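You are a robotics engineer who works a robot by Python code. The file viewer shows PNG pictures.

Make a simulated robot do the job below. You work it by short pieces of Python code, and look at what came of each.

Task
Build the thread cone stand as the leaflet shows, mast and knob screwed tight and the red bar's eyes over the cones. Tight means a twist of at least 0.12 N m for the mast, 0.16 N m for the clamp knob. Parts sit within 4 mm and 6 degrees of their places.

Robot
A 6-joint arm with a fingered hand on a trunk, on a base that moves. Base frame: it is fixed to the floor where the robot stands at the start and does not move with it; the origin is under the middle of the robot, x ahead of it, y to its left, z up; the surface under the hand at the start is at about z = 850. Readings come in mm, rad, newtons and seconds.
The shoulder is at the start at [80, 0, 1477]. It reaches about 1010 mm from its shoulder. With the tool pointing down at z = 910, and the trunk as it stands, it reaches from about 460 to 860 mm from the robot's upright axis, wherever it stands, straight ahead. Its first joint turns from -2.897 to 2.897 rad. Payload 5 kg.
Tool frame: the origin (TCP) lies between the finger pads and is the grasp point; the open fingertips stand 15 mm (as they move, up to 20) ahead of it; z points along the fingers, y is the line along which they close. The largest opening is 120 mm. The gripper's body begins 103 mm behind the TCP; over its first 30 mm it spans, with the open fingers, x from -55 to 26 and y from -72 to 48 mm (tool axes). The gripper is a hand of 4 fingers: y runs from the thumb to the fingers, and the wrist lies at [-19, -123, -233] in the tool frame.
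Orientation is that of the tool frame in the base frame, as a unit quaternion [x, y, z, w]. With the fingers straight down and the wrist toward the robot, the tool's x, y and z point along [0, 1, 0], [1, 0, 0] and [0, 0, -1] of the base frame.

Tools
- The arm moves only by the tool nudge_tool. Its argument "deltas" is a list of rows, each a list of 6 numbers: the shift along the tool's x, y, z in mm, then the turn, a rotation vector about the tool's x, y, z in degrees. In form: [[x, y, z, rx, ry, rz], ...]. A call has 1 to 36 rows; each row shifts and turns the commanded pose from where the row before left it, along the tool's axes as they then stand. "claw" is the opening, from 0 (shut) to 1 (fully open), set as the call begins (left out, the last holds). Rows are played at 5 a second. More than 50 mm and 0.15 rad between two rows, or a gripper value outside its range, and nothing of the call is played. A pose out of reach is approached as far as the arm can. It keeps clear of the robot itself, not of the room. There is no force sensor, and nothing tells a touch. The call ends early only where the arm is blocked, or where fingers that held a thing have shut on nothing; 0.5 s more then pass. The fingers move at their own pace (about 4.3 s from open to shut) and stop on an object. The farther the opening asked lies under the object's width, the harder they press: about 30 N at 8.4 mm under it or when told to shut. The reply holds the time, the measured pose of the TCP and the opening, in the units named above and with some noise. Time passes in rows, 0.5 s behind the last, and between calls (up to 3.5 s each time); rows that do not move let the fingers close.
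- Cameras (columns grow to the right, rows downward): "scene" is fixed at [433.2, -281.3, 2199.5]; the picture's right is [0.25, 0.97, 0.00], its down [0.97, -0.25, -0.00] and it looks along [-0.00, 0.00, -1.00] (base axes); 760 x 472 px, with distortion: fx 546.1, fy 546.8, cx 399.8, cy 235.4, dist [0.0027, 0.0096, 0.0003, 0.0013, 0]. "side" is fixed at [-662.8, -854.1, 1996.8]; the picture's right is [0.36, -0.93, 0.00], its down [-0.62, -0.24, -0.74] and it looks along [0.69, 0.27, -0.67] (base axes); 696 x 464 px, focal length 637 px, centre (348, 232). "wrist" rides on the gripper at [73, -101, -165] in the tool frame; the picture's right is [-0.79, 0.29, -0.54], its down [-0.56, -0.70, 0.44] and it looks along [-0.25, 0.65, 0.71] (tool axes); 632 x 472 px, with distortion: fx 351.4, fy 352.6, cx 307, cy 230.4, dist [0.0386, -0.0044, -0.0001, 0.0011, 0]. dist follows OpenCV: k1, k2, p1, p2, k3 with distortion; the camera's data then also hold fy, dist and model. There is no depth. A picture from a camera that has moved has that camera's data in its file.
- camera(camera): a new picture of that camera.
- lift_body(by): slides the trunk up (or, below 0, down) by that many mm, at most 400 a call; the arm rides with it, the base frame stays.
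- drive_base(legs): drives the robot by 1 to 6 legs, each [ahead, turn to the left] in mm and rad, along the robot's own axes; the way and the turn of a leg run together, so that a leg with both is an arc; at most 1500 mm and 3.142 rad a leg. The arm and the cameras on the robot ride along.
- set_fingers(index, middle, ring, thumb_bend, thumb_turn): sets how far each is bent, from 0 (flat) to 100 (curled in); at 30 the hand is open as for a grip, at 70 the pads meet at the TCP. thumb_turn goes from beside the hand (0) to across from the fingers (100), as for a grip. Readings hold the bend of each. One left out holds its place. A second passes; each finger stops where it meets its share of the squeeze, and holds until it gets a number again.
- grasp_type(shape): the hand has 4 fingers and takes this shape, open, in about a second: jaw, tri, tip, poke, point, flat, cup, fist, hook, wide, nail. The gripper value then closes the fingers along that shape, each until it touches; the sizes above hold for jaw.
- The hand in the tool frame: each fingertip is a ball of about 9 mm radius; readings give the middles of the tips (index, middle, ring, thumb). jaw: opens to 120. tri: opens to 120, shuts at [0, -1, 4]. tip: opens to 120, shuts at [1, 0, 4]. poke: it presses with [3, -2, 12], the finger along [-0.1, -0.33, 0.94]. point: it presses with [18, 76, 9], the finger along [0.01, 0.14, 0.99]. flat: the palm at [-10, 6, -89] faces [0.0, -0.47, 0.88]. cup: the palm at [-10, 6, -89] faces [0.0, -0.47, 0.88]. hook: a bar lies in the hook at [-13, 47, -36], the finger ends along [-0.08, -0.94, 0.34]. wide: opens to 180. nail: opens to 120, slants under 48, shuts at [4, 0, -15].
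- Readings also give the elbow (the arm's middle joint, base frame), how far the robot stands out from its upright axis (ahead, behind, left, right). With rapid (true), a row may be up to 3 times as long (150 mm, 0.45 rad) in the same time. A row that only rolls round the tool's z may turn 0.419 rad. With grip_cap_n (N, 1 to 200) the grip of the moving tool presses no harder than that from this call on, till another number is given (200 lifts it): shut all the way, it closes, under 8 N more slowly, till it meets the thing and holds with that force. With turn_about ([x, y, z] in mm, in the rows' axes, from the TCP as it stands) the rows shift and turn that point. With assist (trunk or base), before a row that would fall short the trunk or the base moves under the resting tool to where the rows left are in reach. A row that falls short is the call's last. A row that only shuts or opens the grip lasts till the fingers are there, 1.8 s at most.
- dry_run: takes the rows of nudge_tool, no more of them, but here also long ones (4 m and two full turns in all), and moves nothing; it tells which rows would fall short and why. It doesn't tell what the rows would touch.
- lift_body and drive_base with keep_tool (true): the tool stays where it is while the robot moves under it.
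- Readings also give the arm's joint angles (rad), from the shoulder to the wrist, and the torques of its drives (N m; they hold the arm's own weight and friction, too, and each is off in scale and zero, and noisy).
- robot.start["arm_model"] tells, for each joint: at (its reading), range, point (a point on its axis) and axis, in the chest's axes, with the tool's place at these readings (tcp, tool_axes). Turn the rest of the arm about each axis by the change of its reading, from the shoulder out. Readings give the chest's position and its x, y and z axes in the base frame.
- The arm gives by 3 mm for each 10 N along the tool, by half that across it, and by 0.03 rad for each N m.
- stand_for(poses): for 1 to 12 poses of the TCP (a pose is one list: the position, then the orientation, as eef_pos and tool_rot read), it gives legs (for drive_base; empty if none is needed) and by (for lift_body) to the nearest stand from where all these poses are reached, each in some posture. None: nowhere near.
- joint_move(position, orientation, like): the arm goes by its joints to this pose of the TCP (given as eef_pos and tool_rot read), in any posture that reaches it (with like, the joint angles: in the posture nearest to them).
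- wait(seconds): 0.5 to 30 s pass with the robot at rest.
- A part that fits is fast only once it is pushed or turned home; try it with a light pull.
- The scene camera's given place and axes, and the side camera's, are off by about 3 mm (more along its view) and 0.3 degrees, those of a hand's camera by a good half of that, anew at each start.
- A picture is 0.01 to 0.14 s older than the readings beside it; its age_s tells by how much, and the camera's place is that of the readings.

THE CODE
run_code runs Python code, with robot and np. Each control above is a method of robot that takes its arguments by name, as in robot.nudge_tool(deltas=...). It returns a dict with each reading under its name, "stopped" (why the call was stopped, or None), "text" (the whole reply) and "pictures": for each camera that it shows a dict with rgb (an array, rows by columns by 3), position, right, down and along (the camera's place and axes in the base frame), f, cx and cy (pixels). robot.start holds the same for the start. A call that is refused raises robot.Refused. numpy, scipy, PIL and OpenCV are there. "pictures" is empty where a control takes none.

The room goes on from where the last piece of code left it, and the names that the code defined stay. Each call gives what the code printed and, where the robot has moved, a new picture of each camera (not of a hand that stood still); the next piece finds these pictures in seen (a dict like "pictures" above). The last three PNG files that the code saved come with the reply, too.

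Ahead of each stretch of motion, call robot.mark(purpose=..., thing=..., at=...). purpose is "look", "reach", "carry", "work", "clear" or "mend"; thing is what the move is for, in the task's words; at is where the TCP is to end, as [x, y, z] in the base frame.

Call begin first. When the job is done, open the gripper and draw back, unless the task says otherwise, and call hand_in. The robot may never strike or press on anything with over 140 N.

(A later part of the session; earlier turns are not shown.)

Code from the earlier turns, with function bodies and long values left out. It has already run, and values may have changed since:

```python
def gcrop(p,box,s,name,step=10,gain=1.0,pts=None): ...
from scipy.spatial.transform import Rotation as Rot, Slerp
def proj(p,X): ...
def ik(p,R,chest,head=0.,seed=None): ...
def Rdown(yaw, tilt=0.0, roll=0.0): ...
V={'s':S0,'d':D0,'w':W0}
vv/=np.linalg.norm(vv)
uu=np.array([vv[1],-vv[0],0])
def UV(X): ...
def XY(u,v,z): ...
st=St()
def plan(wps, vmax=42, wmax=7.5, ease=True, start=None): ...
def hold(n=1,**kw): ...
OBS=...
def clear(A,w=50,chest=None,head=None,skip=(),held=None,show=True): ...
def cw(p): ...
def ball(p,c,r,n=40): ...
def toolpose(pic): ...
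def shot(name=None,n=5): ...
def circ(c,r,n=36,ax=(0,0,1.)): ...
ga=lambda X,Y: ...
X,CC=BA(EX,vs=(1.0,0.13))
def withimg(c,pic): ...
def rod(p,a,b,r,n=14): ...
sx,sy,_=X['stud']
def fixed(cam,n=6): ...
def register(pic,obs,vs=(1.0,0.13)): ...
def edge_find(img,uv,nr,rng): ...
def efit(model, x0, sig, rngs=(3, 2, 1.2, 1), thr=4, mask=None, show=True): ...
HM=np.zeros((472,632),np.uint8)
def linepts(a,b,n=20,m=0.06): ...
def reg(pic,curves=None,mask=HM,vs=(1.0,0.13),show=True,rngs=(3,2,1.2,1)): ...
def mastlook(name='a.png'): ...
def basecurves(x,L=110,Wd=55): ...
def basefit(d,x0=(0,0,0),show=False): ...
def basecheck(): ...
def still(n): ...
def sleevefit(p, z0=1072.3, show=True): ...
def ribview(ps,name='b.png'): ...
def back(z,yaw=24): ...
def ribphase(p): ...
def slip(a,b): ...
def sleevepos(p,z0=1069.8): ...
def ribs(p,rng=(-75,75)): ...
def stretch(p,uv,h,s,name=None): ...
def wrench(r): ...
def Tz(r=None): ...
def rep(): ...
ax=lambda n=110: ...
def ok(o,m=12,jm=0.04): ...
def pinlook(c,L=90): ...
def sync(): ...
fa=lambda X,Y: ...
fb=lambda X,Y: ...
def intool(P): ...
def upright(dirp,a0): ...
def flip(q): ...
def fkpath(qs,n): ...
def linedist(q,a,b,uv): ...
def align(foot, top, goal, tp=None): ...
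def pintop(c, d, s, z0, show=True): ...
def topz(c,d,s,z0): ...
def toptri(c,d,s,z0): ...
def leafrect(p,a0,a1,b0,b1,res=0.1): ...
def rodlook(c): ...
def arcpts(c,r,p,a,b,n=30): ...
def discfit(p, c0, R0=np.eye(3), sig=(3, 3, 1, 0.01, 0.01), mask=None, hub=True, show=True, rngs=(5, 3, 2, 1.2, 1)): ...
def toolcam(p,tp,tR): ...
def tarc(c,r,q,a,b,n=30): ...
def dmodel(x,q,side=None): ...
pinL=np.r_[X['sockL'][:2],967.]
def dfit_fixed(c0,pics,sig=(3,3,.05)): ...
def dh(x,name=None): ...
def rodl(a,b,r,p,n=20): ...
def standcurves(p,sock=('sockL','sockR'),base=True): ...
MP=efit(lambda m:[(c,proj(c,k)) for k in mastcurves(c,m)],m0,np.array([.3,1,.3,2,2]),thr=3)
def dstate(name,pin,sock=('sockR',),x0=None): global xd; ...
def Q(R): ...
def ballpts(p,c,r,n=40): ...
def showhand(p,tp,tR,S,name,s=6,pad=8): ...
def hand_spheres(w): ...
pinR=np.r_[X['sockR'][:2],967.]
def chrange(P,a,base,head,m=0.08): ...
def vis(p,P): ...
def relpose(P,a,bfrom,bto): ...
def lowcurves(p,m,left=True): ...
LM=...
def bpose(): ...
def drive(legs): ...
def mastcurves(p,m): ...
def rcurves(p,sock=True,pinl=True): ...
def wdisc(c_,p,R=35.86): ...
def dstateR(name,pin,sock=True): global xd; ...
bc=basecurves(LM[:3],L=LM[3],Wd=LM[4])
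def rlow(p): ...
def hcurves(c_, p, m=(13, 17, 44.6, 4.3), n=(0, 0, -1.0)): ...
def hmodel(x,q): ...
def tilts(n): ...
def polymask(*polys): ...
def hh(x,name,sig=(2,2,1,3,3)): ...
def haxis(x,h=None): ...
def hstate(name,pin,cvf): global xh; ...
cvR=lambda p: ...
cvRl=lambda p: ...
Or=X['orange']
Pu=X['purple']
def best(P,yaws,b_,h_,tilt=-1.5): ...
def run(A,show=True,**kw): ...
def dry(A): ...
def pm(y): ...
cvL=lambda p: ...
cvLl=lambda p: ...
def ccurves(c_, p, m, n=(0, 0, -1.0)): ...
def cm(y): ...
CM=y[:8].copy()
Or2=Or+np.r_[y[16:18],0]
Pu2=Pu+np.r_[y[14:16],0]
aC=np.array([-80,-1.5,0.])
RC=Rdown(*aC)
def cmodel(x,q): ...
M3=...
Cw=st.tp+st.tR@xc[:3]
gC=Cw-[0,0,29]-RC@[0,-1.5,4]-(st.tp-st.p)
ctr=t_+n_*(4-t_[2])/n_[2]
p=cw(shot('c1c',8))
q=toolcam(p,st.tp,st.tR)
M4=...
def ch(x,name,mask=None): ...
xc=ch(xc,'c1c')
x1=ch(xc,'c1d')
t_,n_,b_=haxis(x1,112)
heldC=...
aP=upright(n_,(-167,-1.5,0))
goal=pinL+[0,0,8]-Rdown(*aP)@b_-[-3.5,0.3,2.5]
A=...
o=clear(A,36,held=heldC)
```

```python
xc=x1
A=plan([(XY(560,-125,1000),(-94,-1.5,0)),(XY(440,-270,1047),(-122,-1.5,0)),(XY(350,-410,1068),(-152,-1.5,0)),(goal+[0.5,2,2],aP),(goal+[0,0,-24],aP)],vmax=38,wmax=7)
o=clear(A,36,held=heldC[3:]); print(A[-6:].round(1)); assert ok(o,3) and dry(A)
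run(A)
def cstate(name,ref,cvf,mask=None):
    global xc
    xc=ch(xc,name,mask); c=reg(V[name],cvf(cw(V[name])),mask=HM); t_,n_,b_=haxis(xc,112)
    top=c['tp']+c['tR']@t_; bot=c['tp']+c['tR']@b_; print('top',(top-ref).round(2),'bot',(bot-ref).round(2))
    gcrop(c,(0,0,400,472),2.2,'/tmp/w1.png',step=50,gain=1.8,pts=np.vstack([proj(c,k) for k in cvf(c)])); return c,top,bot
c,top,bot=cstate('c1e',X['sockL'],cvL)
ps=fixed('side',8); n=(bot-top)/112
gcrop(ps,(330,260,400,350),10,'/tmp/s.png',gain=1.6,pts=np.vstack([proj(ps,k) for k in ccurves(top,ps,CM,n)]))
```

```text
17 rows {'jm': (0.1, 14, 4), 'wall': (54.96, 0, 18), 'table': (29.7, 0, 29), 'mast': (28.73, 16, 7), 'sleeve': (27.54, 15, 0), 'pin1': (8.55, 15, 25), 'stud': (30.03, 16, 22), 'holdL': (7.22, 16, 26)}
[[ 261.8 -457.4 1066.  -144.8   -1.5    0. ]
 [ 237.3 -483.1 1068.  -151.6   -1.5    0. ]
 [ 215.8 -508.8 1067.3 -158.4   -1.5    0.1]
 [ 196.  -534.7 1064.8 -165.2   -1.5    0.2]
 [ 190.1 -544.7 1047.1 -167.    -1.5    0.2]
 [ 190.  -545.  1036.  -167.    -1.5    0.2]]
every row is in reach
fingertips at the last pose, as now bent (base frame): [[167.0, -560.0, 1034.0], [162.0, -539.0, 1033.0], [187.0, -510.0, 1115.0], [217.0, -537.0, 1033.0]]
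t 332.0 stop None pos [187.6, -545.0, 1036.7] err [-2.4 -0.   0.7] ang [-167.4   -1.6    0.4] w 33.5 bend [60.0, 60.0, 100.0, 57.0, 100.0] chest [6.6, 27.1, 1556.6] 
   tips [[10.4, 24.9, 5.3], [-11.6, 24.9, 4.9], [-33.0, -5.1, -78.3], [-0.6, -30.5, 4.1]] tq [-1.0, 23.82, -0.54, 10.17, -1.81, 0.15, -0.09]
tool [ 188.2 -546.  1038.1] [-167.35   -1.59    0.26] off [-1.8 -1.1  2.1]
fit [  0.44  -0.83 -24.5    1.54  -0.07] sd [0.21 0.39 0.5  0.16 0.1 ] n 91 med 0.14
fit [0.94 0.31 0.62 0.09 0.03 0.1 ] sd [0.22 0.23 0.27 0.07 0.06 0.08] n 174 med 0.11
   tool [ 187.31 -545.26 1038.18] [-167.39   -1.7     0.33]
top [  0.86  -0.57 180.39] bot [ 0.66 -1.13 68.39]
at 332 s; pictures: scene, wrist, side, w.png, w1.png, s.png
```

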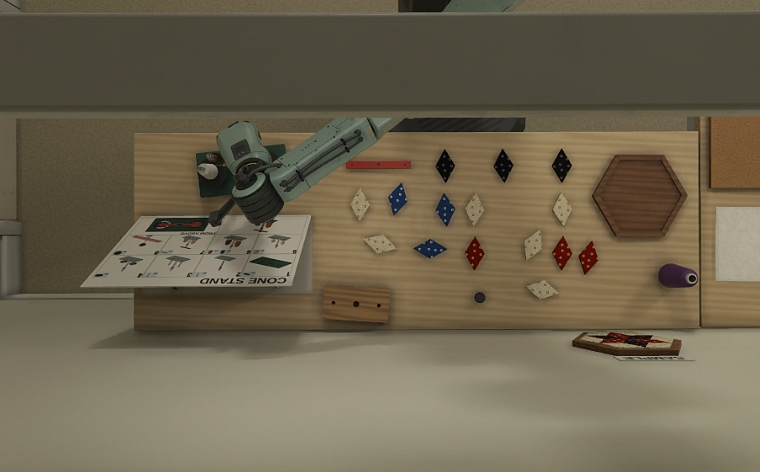

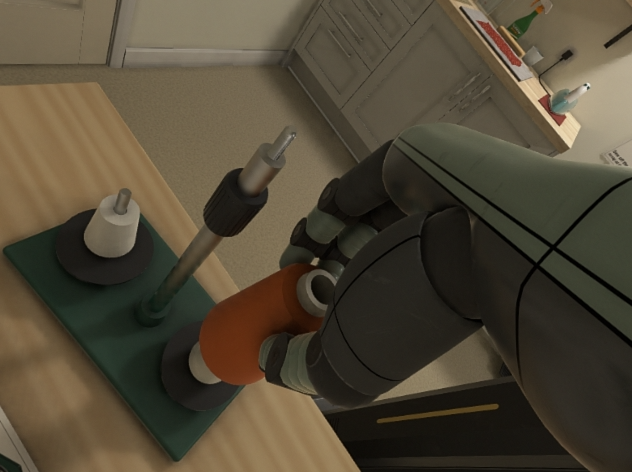

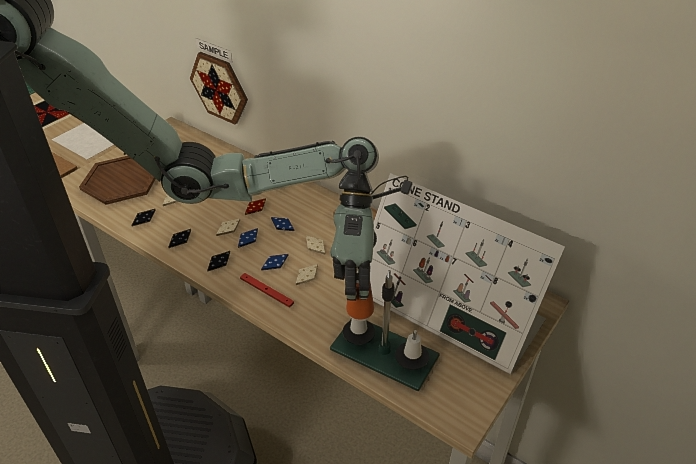

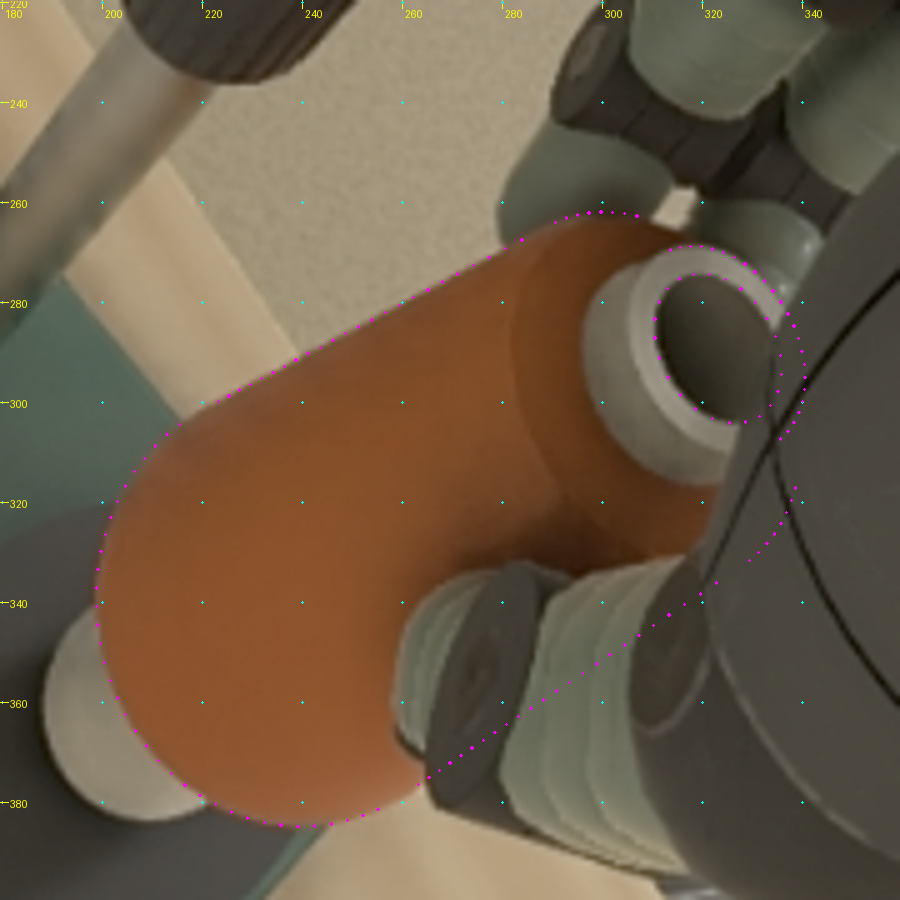

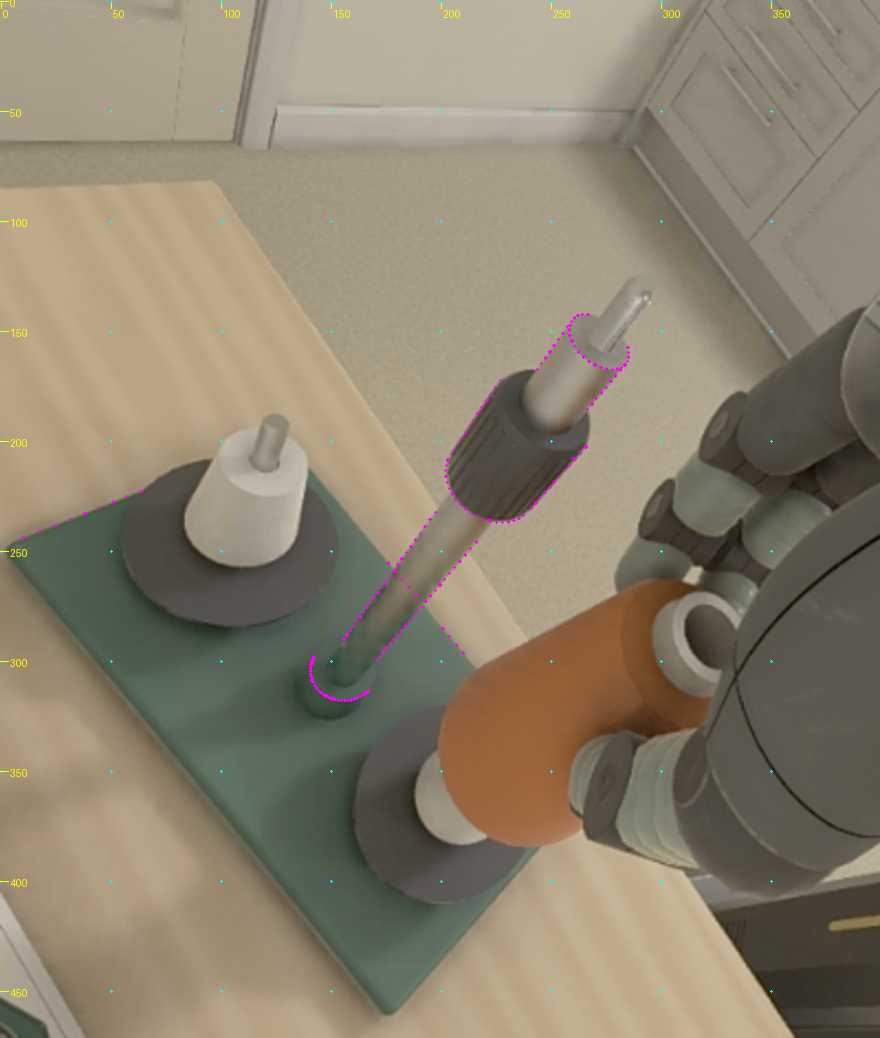

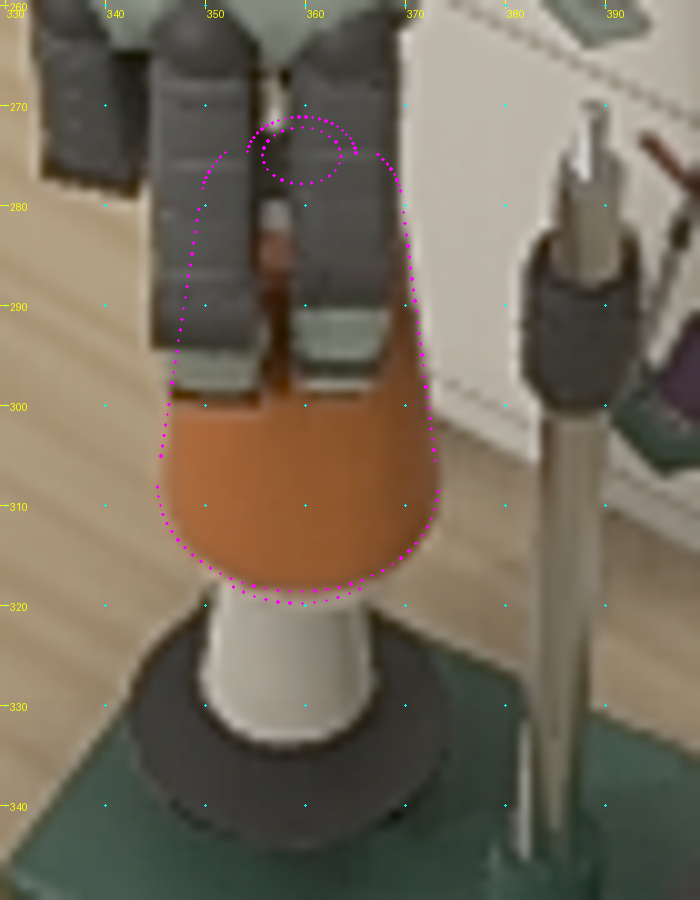

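```python
P_,a_=align(bot,top,X['sockL']+[0,0,12],c['tp'])
A=plan([(P_+[0,0,36],a_),(P_,a_)],vmax=11); assert dry(A); run(A)
cvLc=lambda p:mastcurves(p,MP)+[bc['near'][13:18],bc['right'][:9],arcpts(np.array([sx,sy,LM[7]]),LM[6],p,-80,80)]
c,top,bot=cstate('c1f',X['sockL'],cvLc)
```

```text
every row is in reach
fingertips at the last pose, as now bent (base frame): [[166.0, -559.0, 977.0], [161.0, -538.0, 977.0], [186.0, -510.0, 1059.0], [216.0, -537.0, 977.0]]
t 333.6 stop None pos [186.6, -543.2, 982.3] err [-2.6  1.1  2.7] ang [-167.4   -1.6    0.4] w 33.5 bend [60.0, 60.0, 100.0, 57.0, 100.0] chest [6.7, 26.7, 1556.6] 
   tips [[10.4, 24.9, 5.3], [-11.6, 23.7, 5.0], [-33.0, -5.1, -78.3], [-0.6, -30.5, 4.1]] tq [-0.04, 23.03, -1.0, 10.41, -1.86, 0.21, -0.06]
tool [ 187.3 -545.1  981.9] [-167.36   -1.71    0.26] off [-1.9 -0.8  2.3]
fit [  0.32  -0.71 -24.33   1.65  -0.07] sd [0.21 0.39 0.5  0.16 0.1 ] n 91 med 0.15
fit [ 1.19 -1.09  1.07 -0.11 -0.1   0.05] sd [0.2  0.24 0.16 0.08 0.06 0.07] n 167 med 0.15
   tool [ 185.89 -544.9   982.02] [-167.41   -1.57    0.33]
top [ -0.77  -0.13 124.06] bot [-0.5  -0.59 12.06]
at 334 s; pictures: scene, wrist, side, w.png, w1.png
```

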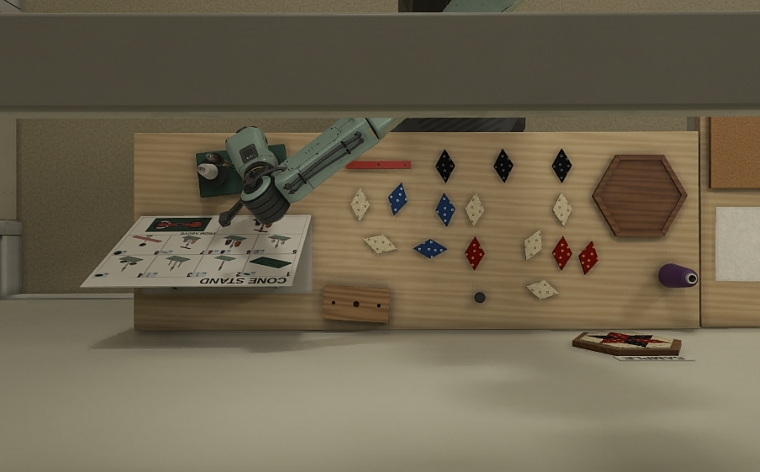

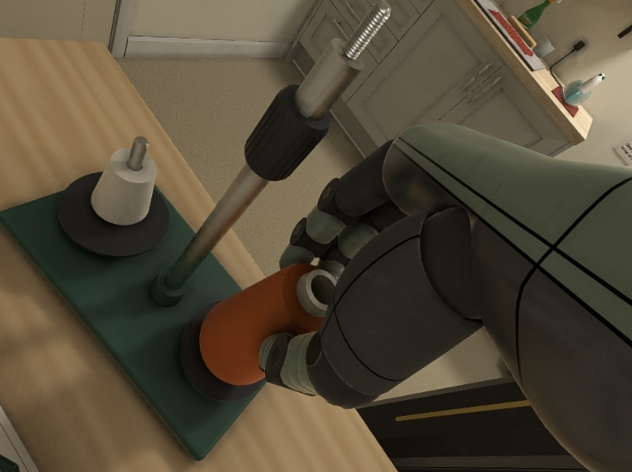

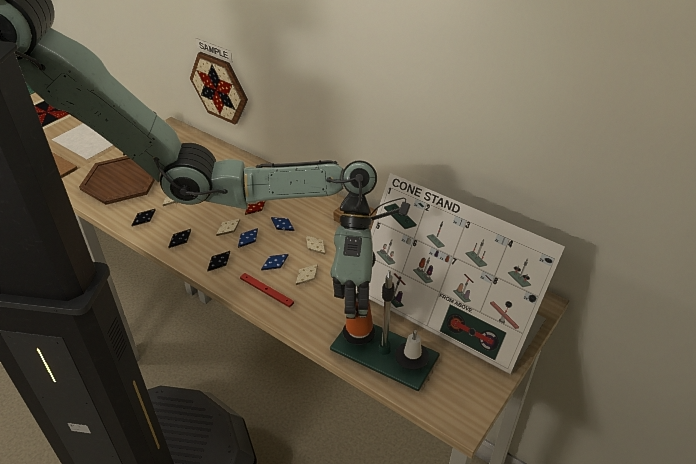

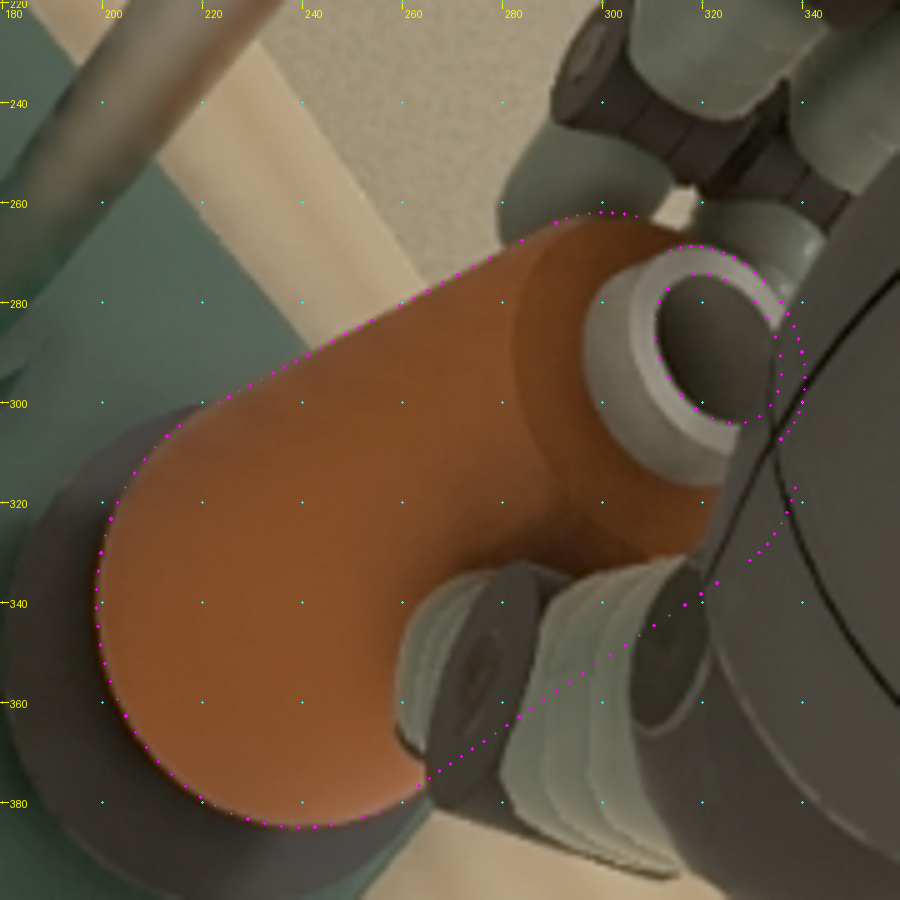

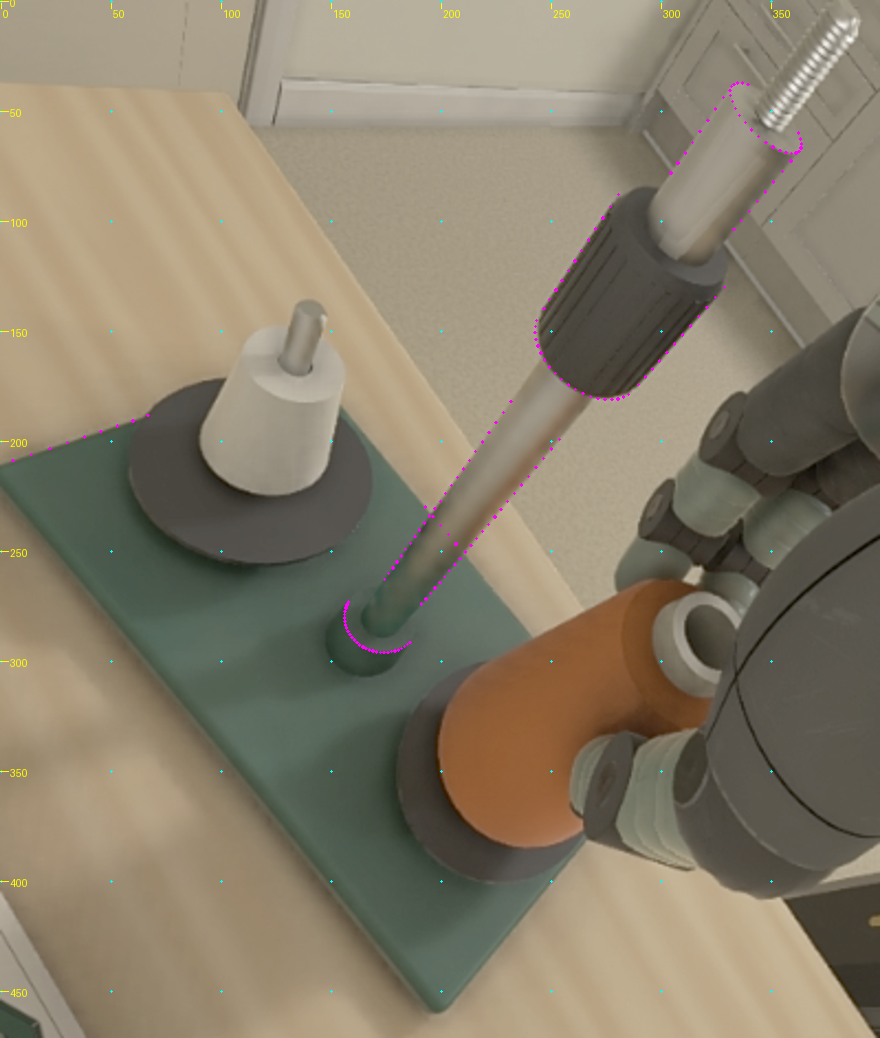

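```python
run(plan([(st.p+[0.6,0.3,-7.8],st.a)],vmax=2.8))
c,top,bot=cstate('c1g',X['sockL'],cvLc)
```

```text
t 334.7 stop None pos [187.6, -543.7, 974.5] err [-2.2  0.3  2.7] ang [-167.4   -1.6    0.4] w 33.5 bend [60.0, 60.0, 100.0, 57.0, 100.0] chest [6.6, 27.2, 1556.7] 
   tips [[10.4, 24.9, 5.3], [-12.4, 24.2, 3.8], [-33.0, -5.1, -78.3], [-0.6, -30.5, 4.1]] tq [-0.28, 22.78, -1.06, 9.4, -1.43, 0.17, -0.09]
tool [ 188.9 -545.3  975.4] [-167.41   -1.74    0.34] off [-0.9 -1.4  3.6]
fit [  0.28  -1.13 -24.76   1.3   -0.83] sd [0.2  0.39 0.5  0.16 0.09] n 93 med 0.13
fit [ 1.43 -1.64  2.26 -0.16 -0.11 -0.  ] sd [0.2  0.23 0.14 0.08 0.06 0.07] n 169 med 0.12
   tool [ 186.35 -545.11  974.99] [-167.45   -1.55    0.37]
top [  0.09  -0.19 117.45] bot [-0.57  0.58  5.46]
at 335 s; pictures: scene, wrist, side, w.png, w1.png
```

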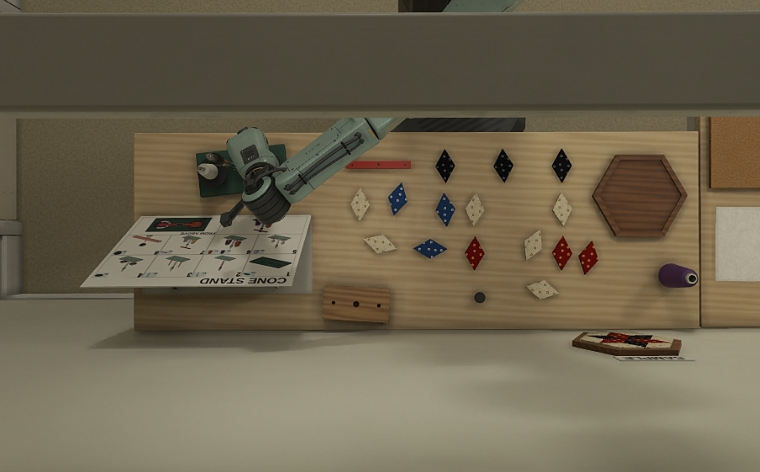

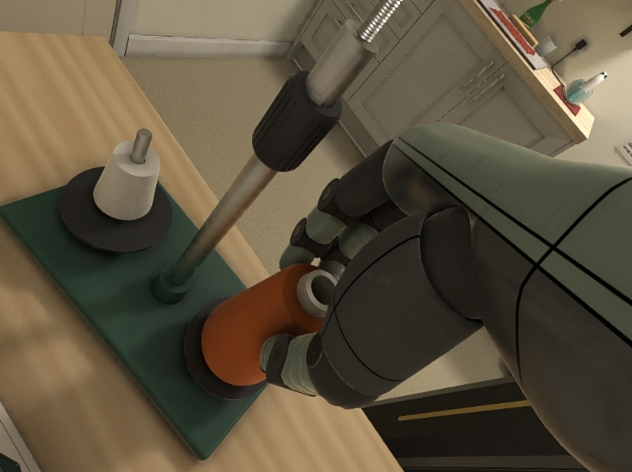

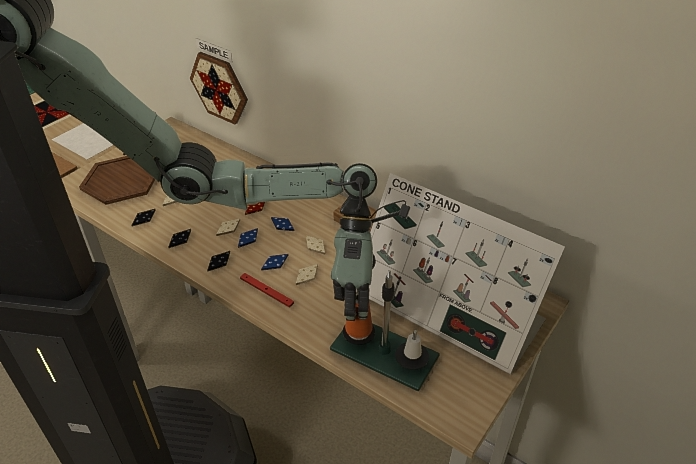

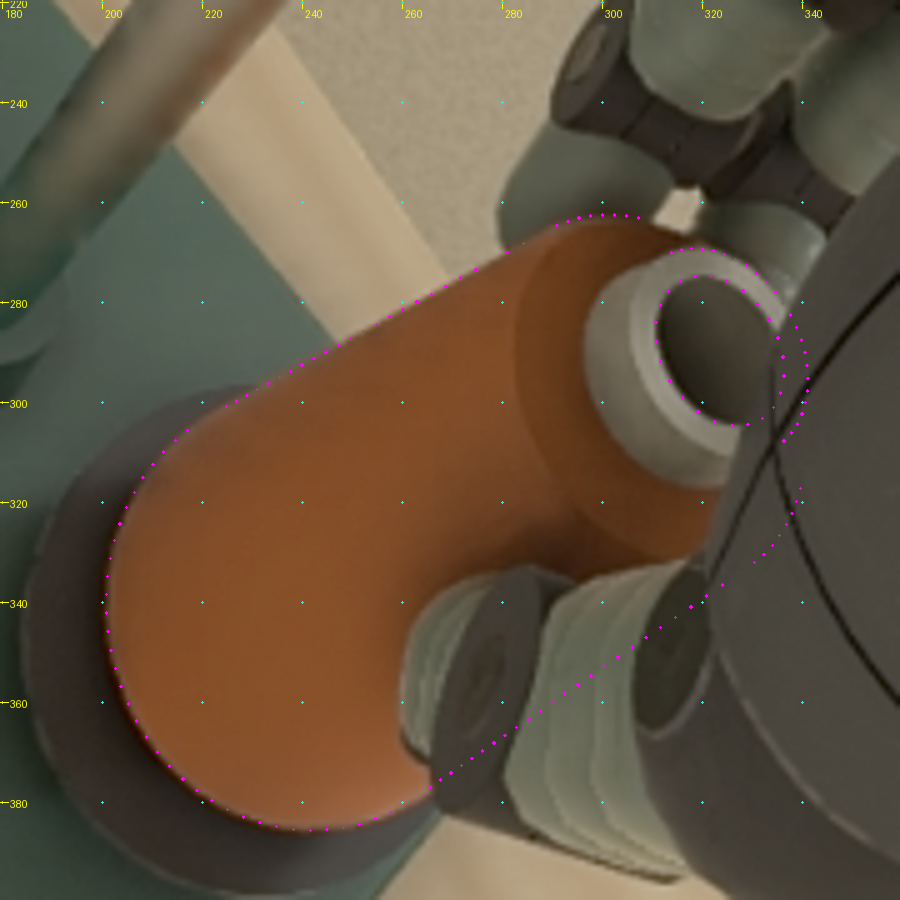

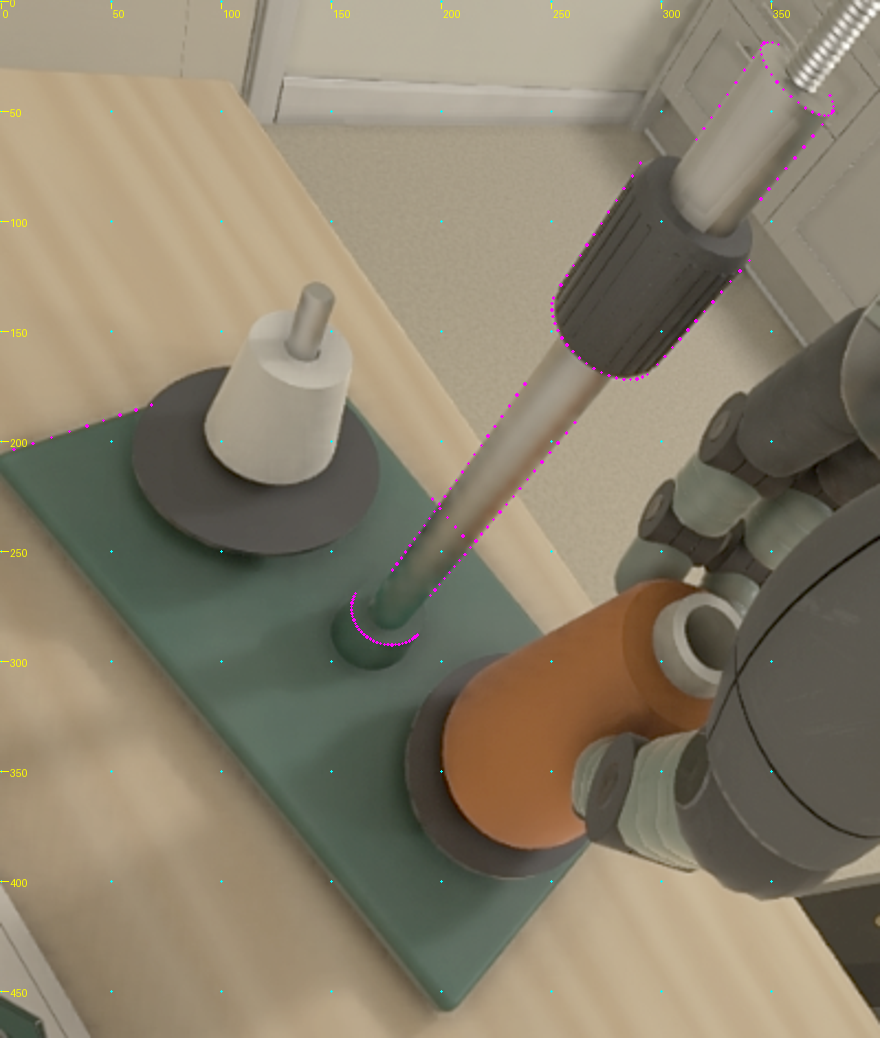

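```python
run(still(1)+[0,0,-1.5,0,0,0])
robot.mark(purpose='clear',thing='orange cone',at=[188,-544,1030])
hold(1,claw=0.52)
c,top,bot=cstate('c1h',X['sockL'],cvLc,M3)
```

```text
t 335.2 stop None pos [187.9, -543.2, 974.3] err [-1.9  0.8  4. ] ang [-167.3   -1.6    0.4] w 33.6 bend [60.0, 60.0, 100.0, 57.0, 100.0] chest [6.5, 27.3, 1556.7] 
   tips [[10.4, 24.9, 5.3], [-12.4, 24.2, 3.8], [-33.0, -5.1, -78.3], [-0.6, -30.5, 4.1]] tq [-1.22, 20.37, -1.04, 9.11, -1.11, -0.06, -0.15]
t 336.7 stop None pos [187.0, -542.4, 972.0] err [-2.8  1.6  1.7] ang [-167.4   -1.5   -0.2] w 62.7 bend [49.0, 49.0, 95.0, 49.0, 100.0] chest [6.6, 26.9, 1556.6] 
   tips [[11.4, 40.6, 4.3], [-11.7, 39.6, 4.2], [-32.8, -7.5, -65.7], [0.3, -42.7, 4.4]] tq [-0.96, 23.65, -1.04, 10.05, -1.68, -0.01, -0.02]
tool [ 187.6 -544.3  973.9] [-167.4    -1.44   -0.09] off [-2.2 -0.3  3.6]
fit [  0.85  -1.33 -27.14   0.87  -0.28] sd [0.22 0.42 0.54 0.16 0.1 ] n 89 med 0.13
fit [ 0.32 -0.16  2.3  -0.1  -0.1   0.04] sd [0.2  0.23 0.13 0.08 0.06 0.07] n 167 med 0.14
   tool [ 186.12 -543.95  972.22] [-167.43   -1.32   -0.02]
top [  0.17   0.28 117.07] bot [-0.8   0.66  5.07]
at 337 s; pictures: scene, wrist, side, w.png, w1.png
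```

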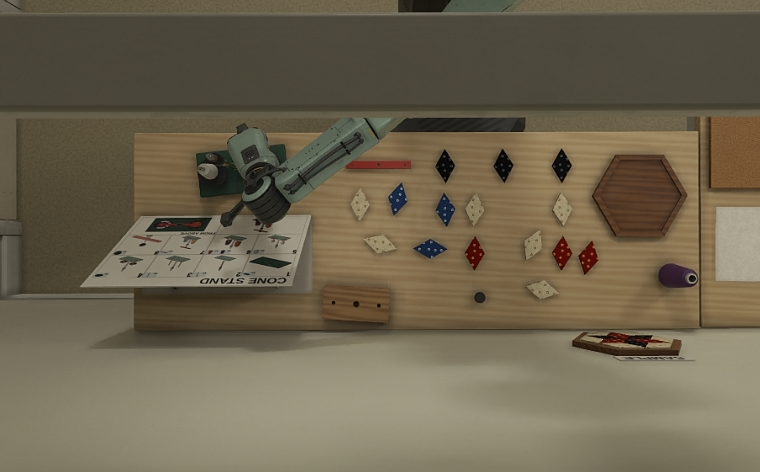

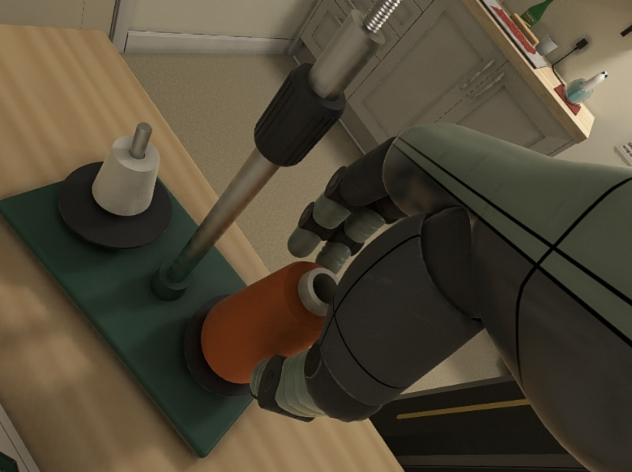

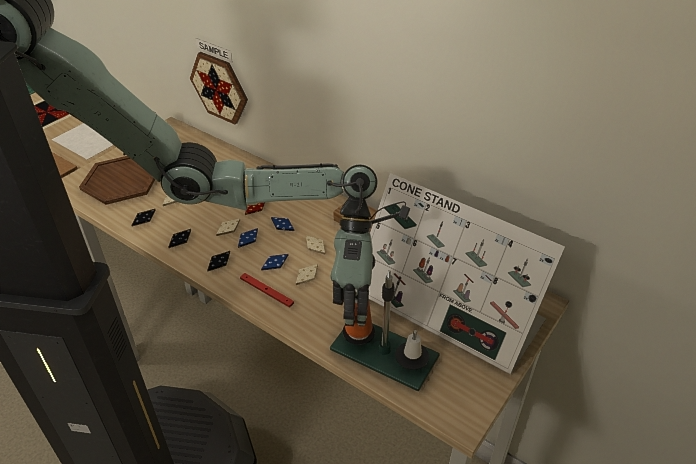

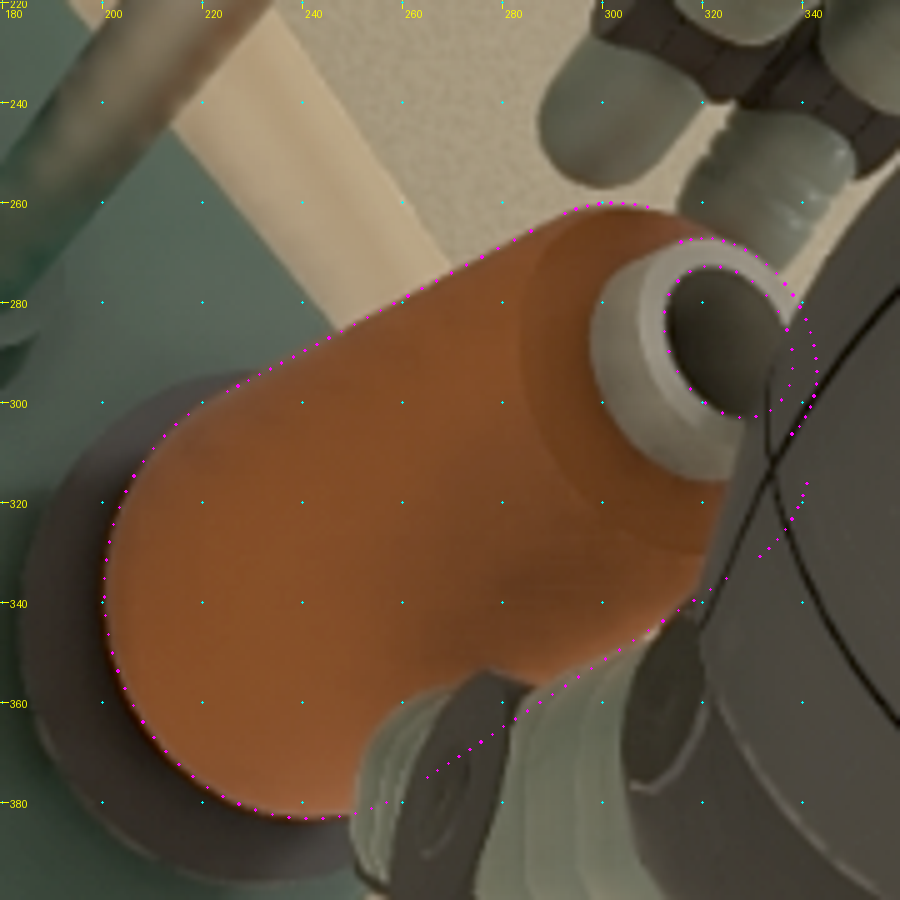

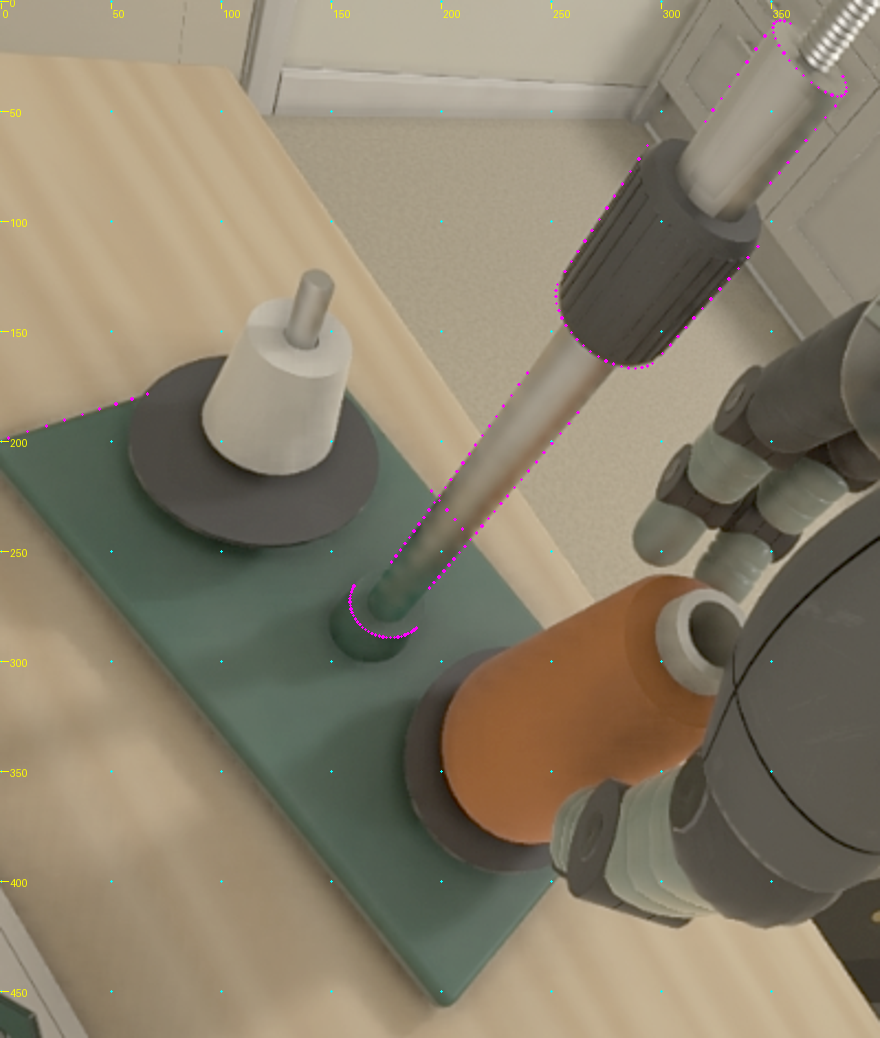

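```python
del OBS['holdL'],OBS['pin1']; OBS['coneL']=(X['sockL']+[0,0,40],X['sockL']+[0,0,95],24)
for yw in (-40,-50,-60): print(yw,ik(Pu-[0,0,25],Rdown(yw,-1.5,0),st.chest,st.head)[0])
aC=np.array([-45,-1.5,0.]); RC=Rdown(*aC)
gC=(Pu+Pu2)/2-[0,0,28]-RC@[0,-1,4]-[-1.5,0,0]
A=plan([(st.p+[0,0,52],st.a),(XY(350,-415,1036),(-150,-1.5,0)),(XY(430,-220,1040),(-112,-1.5,0)),(XY(505,130,1030),(-68,-1.5,0)),(XY(570,420,1003),(-49,-1.5,0)),(gC+[0,0,48],aC)],vmax=47,wmax=8)
o=clear(A,62); assert ok(o,6) and dry(A)
robot.mark(purpose='reach',thing='purple cone',at=gC.round(0).tolist())
run(A)
p=cw(shot('c2a',8)); q=toolcam(p,st.tp,st.tR)
xc=np.r_[intool((Pu+Pu2)/2),tilts(st.tR.T@[0,0,-1.])]; print(xc)
xc=efit(lambda x:cmodel(x,q),xc,np.array([3,3,1,.15,.15]),mask=M3,rngs=(4,3,2,1.2,1),thr=2)
gcrop(p,(170,240,350,420),5,'/tmp/w.png',step=20,gain=1.5,pts=np.vstack([m[1] for m in cmodel(xc,q)]))
```

```text
-40 [-0.394  0.705  0.     0.671 -0.685 -1.265  1.501]
-50 [-0.404  0.875  0.     0.33  -0.714 -1.25   1.759]
-60 None
26 rows {'jm': (0.18, 1, 4), 'wall': (64.51, 25, 4), 'sample': (44.9, 24, 4), 'purple': (19.86, 25, 3), 'mast': (24.58, 0, 12), 'sleeve': (21.21, 0, 22), 'stud': (28.3, 0, 12), 'coneL': (8.47, 0, 0)}
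every row is in reach
fingertips at the last pose, as now bent (base frame): [[737.0, 318.0, 982.0], [721.0, 302.0, 983.0], [671.0, 322.0, 1052.0], [671.0, 368.0, 981.0]]
t 342.4 stop None pos [700.4, 338.8, 985.3] err [ 0.4 -1.  -1.8] ang [-45.2  -1.3  -0.4] w 62.4 bend [49.0, 49.0, 95.0, 49.0, 100.0] chest [6.6, 27.1, 1556.6] 
   tips [[11.4, 40.6, 4.3], [-11.7, 39.6, 4.2], [-32.8, -7.5, -65.7], [0.0, -40.8, 4.0]] tq [0.23, 26.91, -0.88, 10.94, -1.68, 0.34, -0.12]
tool [698.9 338.9 987.1] [-45.29  -1.37  -0.51] off [-1.1 -0.9  0. ]
[ 0.547 -2.405 24.016  1.373  0.508]
fit [-0.8  -3.5  24.02  1.01  0.21] sd [0.14 0.21 0.36 0.08 0.07] n 127 med 0.21
at 342 s; pictures: scene, wrist, side, w.png
```

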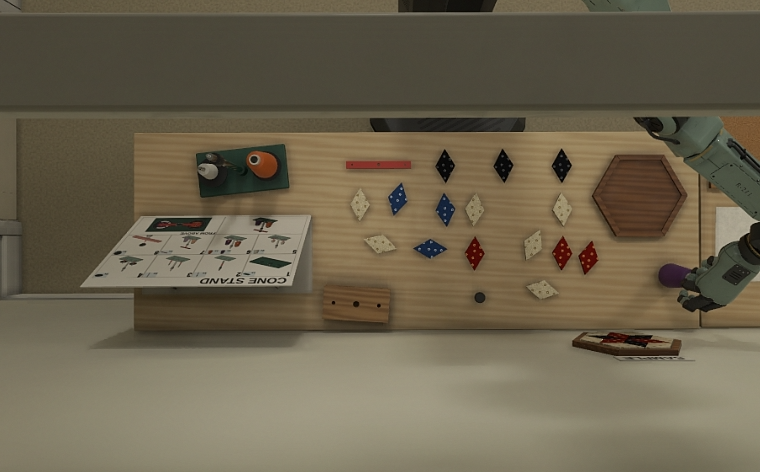

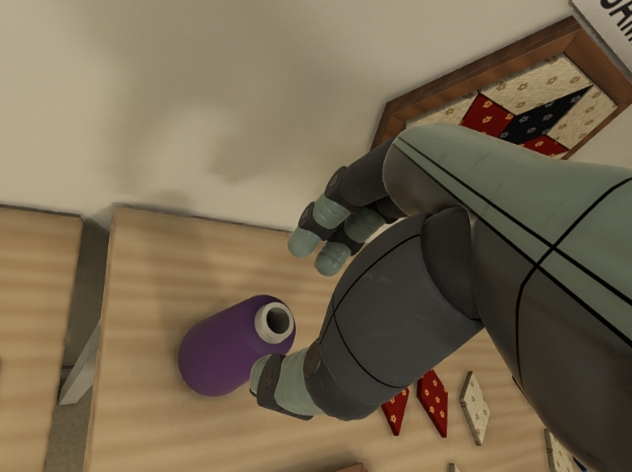

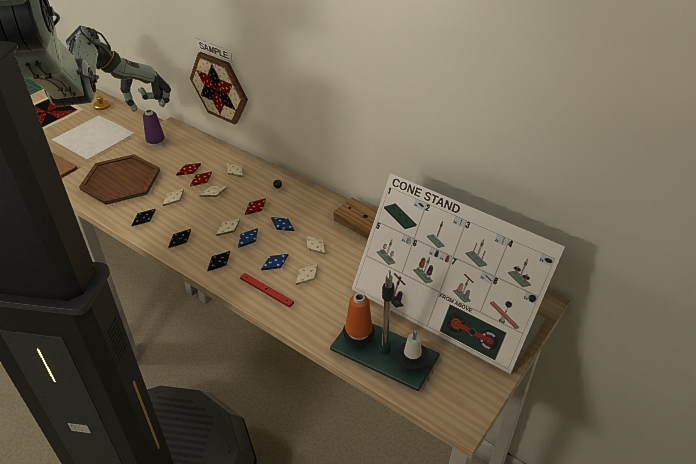

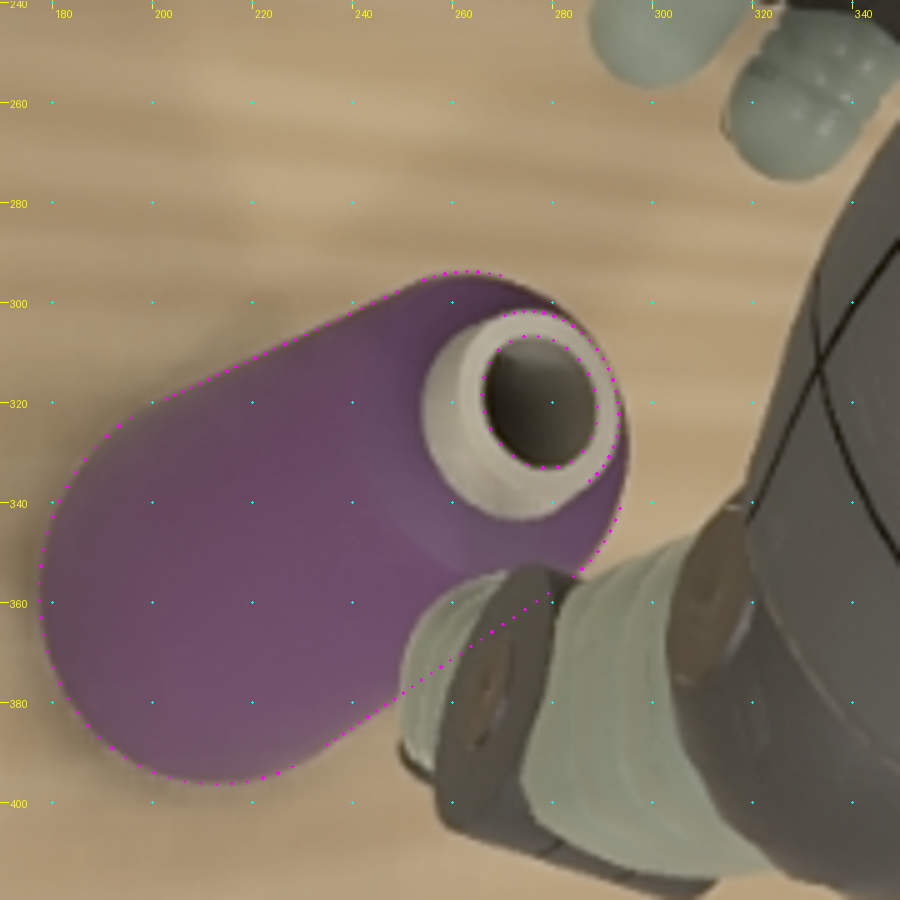

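```python
Cw=st.tp+st.tR@xc[:3]; print(Cw)
aC=np.array([-43,-1.5,0.3]); RC=Rdown(*aC)
gC=Cw-[0,0,29]-RC@[0,-1.5,4]-(st.tp-st.p)
A=plan([(gC+[0,0,30],aC),(gC,aC)],vmax=14); assert dry(A); run(A)
p=cw(shot('c2b',8)); q=toolcam(p,st.tp,st.tR)
xc=efit(lambda x:cmodel(x,q),np.r_[intool(Cw),tilts(st.tR.T@[0,0,-1.])],np.array([3,3,1,.15,.15]),mask=M3,rngs=(4,3,2,1.2,1),thr=2)
t_,n_,b_=haxis(xc,112); ctr=t_+n_*(4-t_[2])/n_[2]; print(ctr); assert abs(ctr[0])<2 and abs(ctr[1]+1.5)<2.5
hold(1,claw=0,grip_cap_n=12)
xc=ch(xc,'c2c'); assert 30<st.last['gripper_width']<38
robot.mark(purpose='carry',thing='purple cone',at=[168.5,-673.4,975])
run(plan([(st.p+[0,0,10]-1*vv,st.a),(st.p+[0,0,24]-12*vv-3*uu,st.a)],vmax=11))
xc=ch(xc,'c2d')
del OBS['purple']
t_,n_,b_=haxis(xc,112); heldC=np.array([np.r_[t_+n_*h,r] for h,r in ((30,23),(55,26),(82,30))]+[np.r_[t_+n_*108+[20*np.cos(a),20*np.sin(a),0],4] for a in np.arange(8)*np.pi/4])
aP=upright(n_,(-43,-1.5,0)); goal=pinR+[0,0,9]-Rdown(*aP)@b_-[-1.5,0,1]
A=plan([(XY(540,300,1005),(-52,-1.5,0)),(XY(470,-100,1045),(-72,-1.5,0)),(XY(428,-430,1062),(-78,-1.5,0)),(XY(420,-560,1066),(-66,-1.5,0)),(XY(382,-618,1067),(-50,-1.5,0)),(goal+[0,0,2]+2*uu,aP),(goal+[0,0,-24],aP)],vmax=42,wmax=7)
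o=clear(A,36,held=heldC); o=clear(A[-6:],36,held=heldC[3:]); print(np.c_[UV(A[-8:,:3]),A[-8:,3]].round(0)); dry(A)
```

```text
[696.094 340.267 963.014]
every row is in reach
fingertips at the last pose, as now bent (base frame): [[736.0, 320.0, 933.0], [721.0, 304.0, 934.0], [669.0, 321.0, 1003.0], [669.0, 367.0, 932.0]]
t 344.0 stop None pos [698.9, 339.4, 936.3] err [ 0.7 -0.8 -1.7] ang [-43.2  -1.5   0.1] w 62.4 bend [49.0, 49.0, 95.0, 49.0, 100.0] chest [6.6, 27.5, 1556.6] 
   tips [[11.4, 40.6, 4.3], [-11.7, 39.6, 4.2], [-32.8, -7.5, -65.7], [0.0, -40.8, 4.0]] tq [0.01, 26.49, -1.16, 10.03, -1.55, 0.16, -0.04]
tool [699.6 337.9 936.7] [-43.26  -1.52   0.08] off [ 1.4 -2.3 -1.3]
fit [  0.33  -1.09 -25.76   1.3   -0.24] sd [0.15 0.27 0.36 0.11 0.08] n 90 med 0.19
[ 0.204 -1.765  4.   ]
t 346.1 stop None pos [699.1, 339.3, 936.3] err [ 0.9 -0.9 -1.7] ang [-43.2  -1.5   0.1] w 34.3 bend [59.0, 60.0, 98.0, 57.0, 100.0] chest [6.7, 27.4, 1556.6] 
   tips [[10.7, 25.0, 5.0], [-11.7, 24.0, 4.2], [-32.7, -7.8, -71.1], [-1.6, -30.4, 4.0]] tq [-1.19, 26.34, -0.9, 9.84, -1.58, 0.24, -0.06]
tool [697.7 338.4 936.4] [-43.23  -1.52   0.13] off [-0.5 -1.8 -1.6]
fit [  1.78  -2.27 -27.62   0.79  -1.27] sd [0.2  0.38 0.48 0.15 0.09] n 92 med 0.16
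t 347.5 stop None pos [693.2, 328.1, 960.1] err [ 0.9 -1.2 -1.9] ang [-43.2  -1.5   0.1] w 33.4 bend [59.0, 61.0, 100.0, 58.0, 100.0] chest [6.8, 27.6, 1556.6] 
   tips [[10.7, 25.0, 5.0], [-12.3, 22.6, 5.1], [-32.3, -4.2, -77.5], [-1.6, -30.4, 4.0]] tq [-1.15, 26.18, -0.7, 10.31, -1.77, 0.24, -0.06]
tool [693.9 326.5 960.6] [-43.28  -1.54   0.11] off [ 1.6 -2.9 -1.4]
fit [  2.07  -2.45 -27.92   0.8   -1.16] sd [0.2  0.38 0.48 0.15 0.09] n 93 med 0.14
32 rows {'jm': (0.3, 8, 4), 'table': (30.68, 0, 32), 'sample': (57.35, 0, 7), 'leaf': (42.56, 21, 27), 'mast': (27.88, 31, 25), 'sleeve': (29.35, 30, 24), 'pin2': (-16.93, 31, 25), 'stud': (35.46, 29, 10), 'holdR': (3.77, 31, 25), 'coneL': (57.6, 24, 25)}
6 rows {'jm': (0.77, 3, 4), 'leaf': (59.64, 0, 24), 'mast': (32.63, 3, 10), 'sleeve': (29.76, 5, 10), 'pin2': (10.42, 4, 28), 'stud': (35.46, 3, 10), 'holdR': (9.51, 5, 28)}
[[ 426. -486. 1064.  -75.]
 [ 425. -526. 1065.  -71.]
 [ 418. -566. 1066.  -65.]
 [ 405. -596. 1067.  -58.]
 [ 387. -616. 1067.  -51.]
 [ 351. -615. 1065.  -45.]
 [ 336. -612. 1047.  -43.]
 [ 335. -612. 1035.  -43.]]
every row is in reach
fingertips at the last pose, as now bent (base frame): [[194.0, -685.0, 1033.0], [177.0, -700.0, 1033.0], [141.0, -697.0, 1114.0], [146.0, -656.0, 1033.0]]
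at 348 s; pictures: scene, wrist, side, w.png
```

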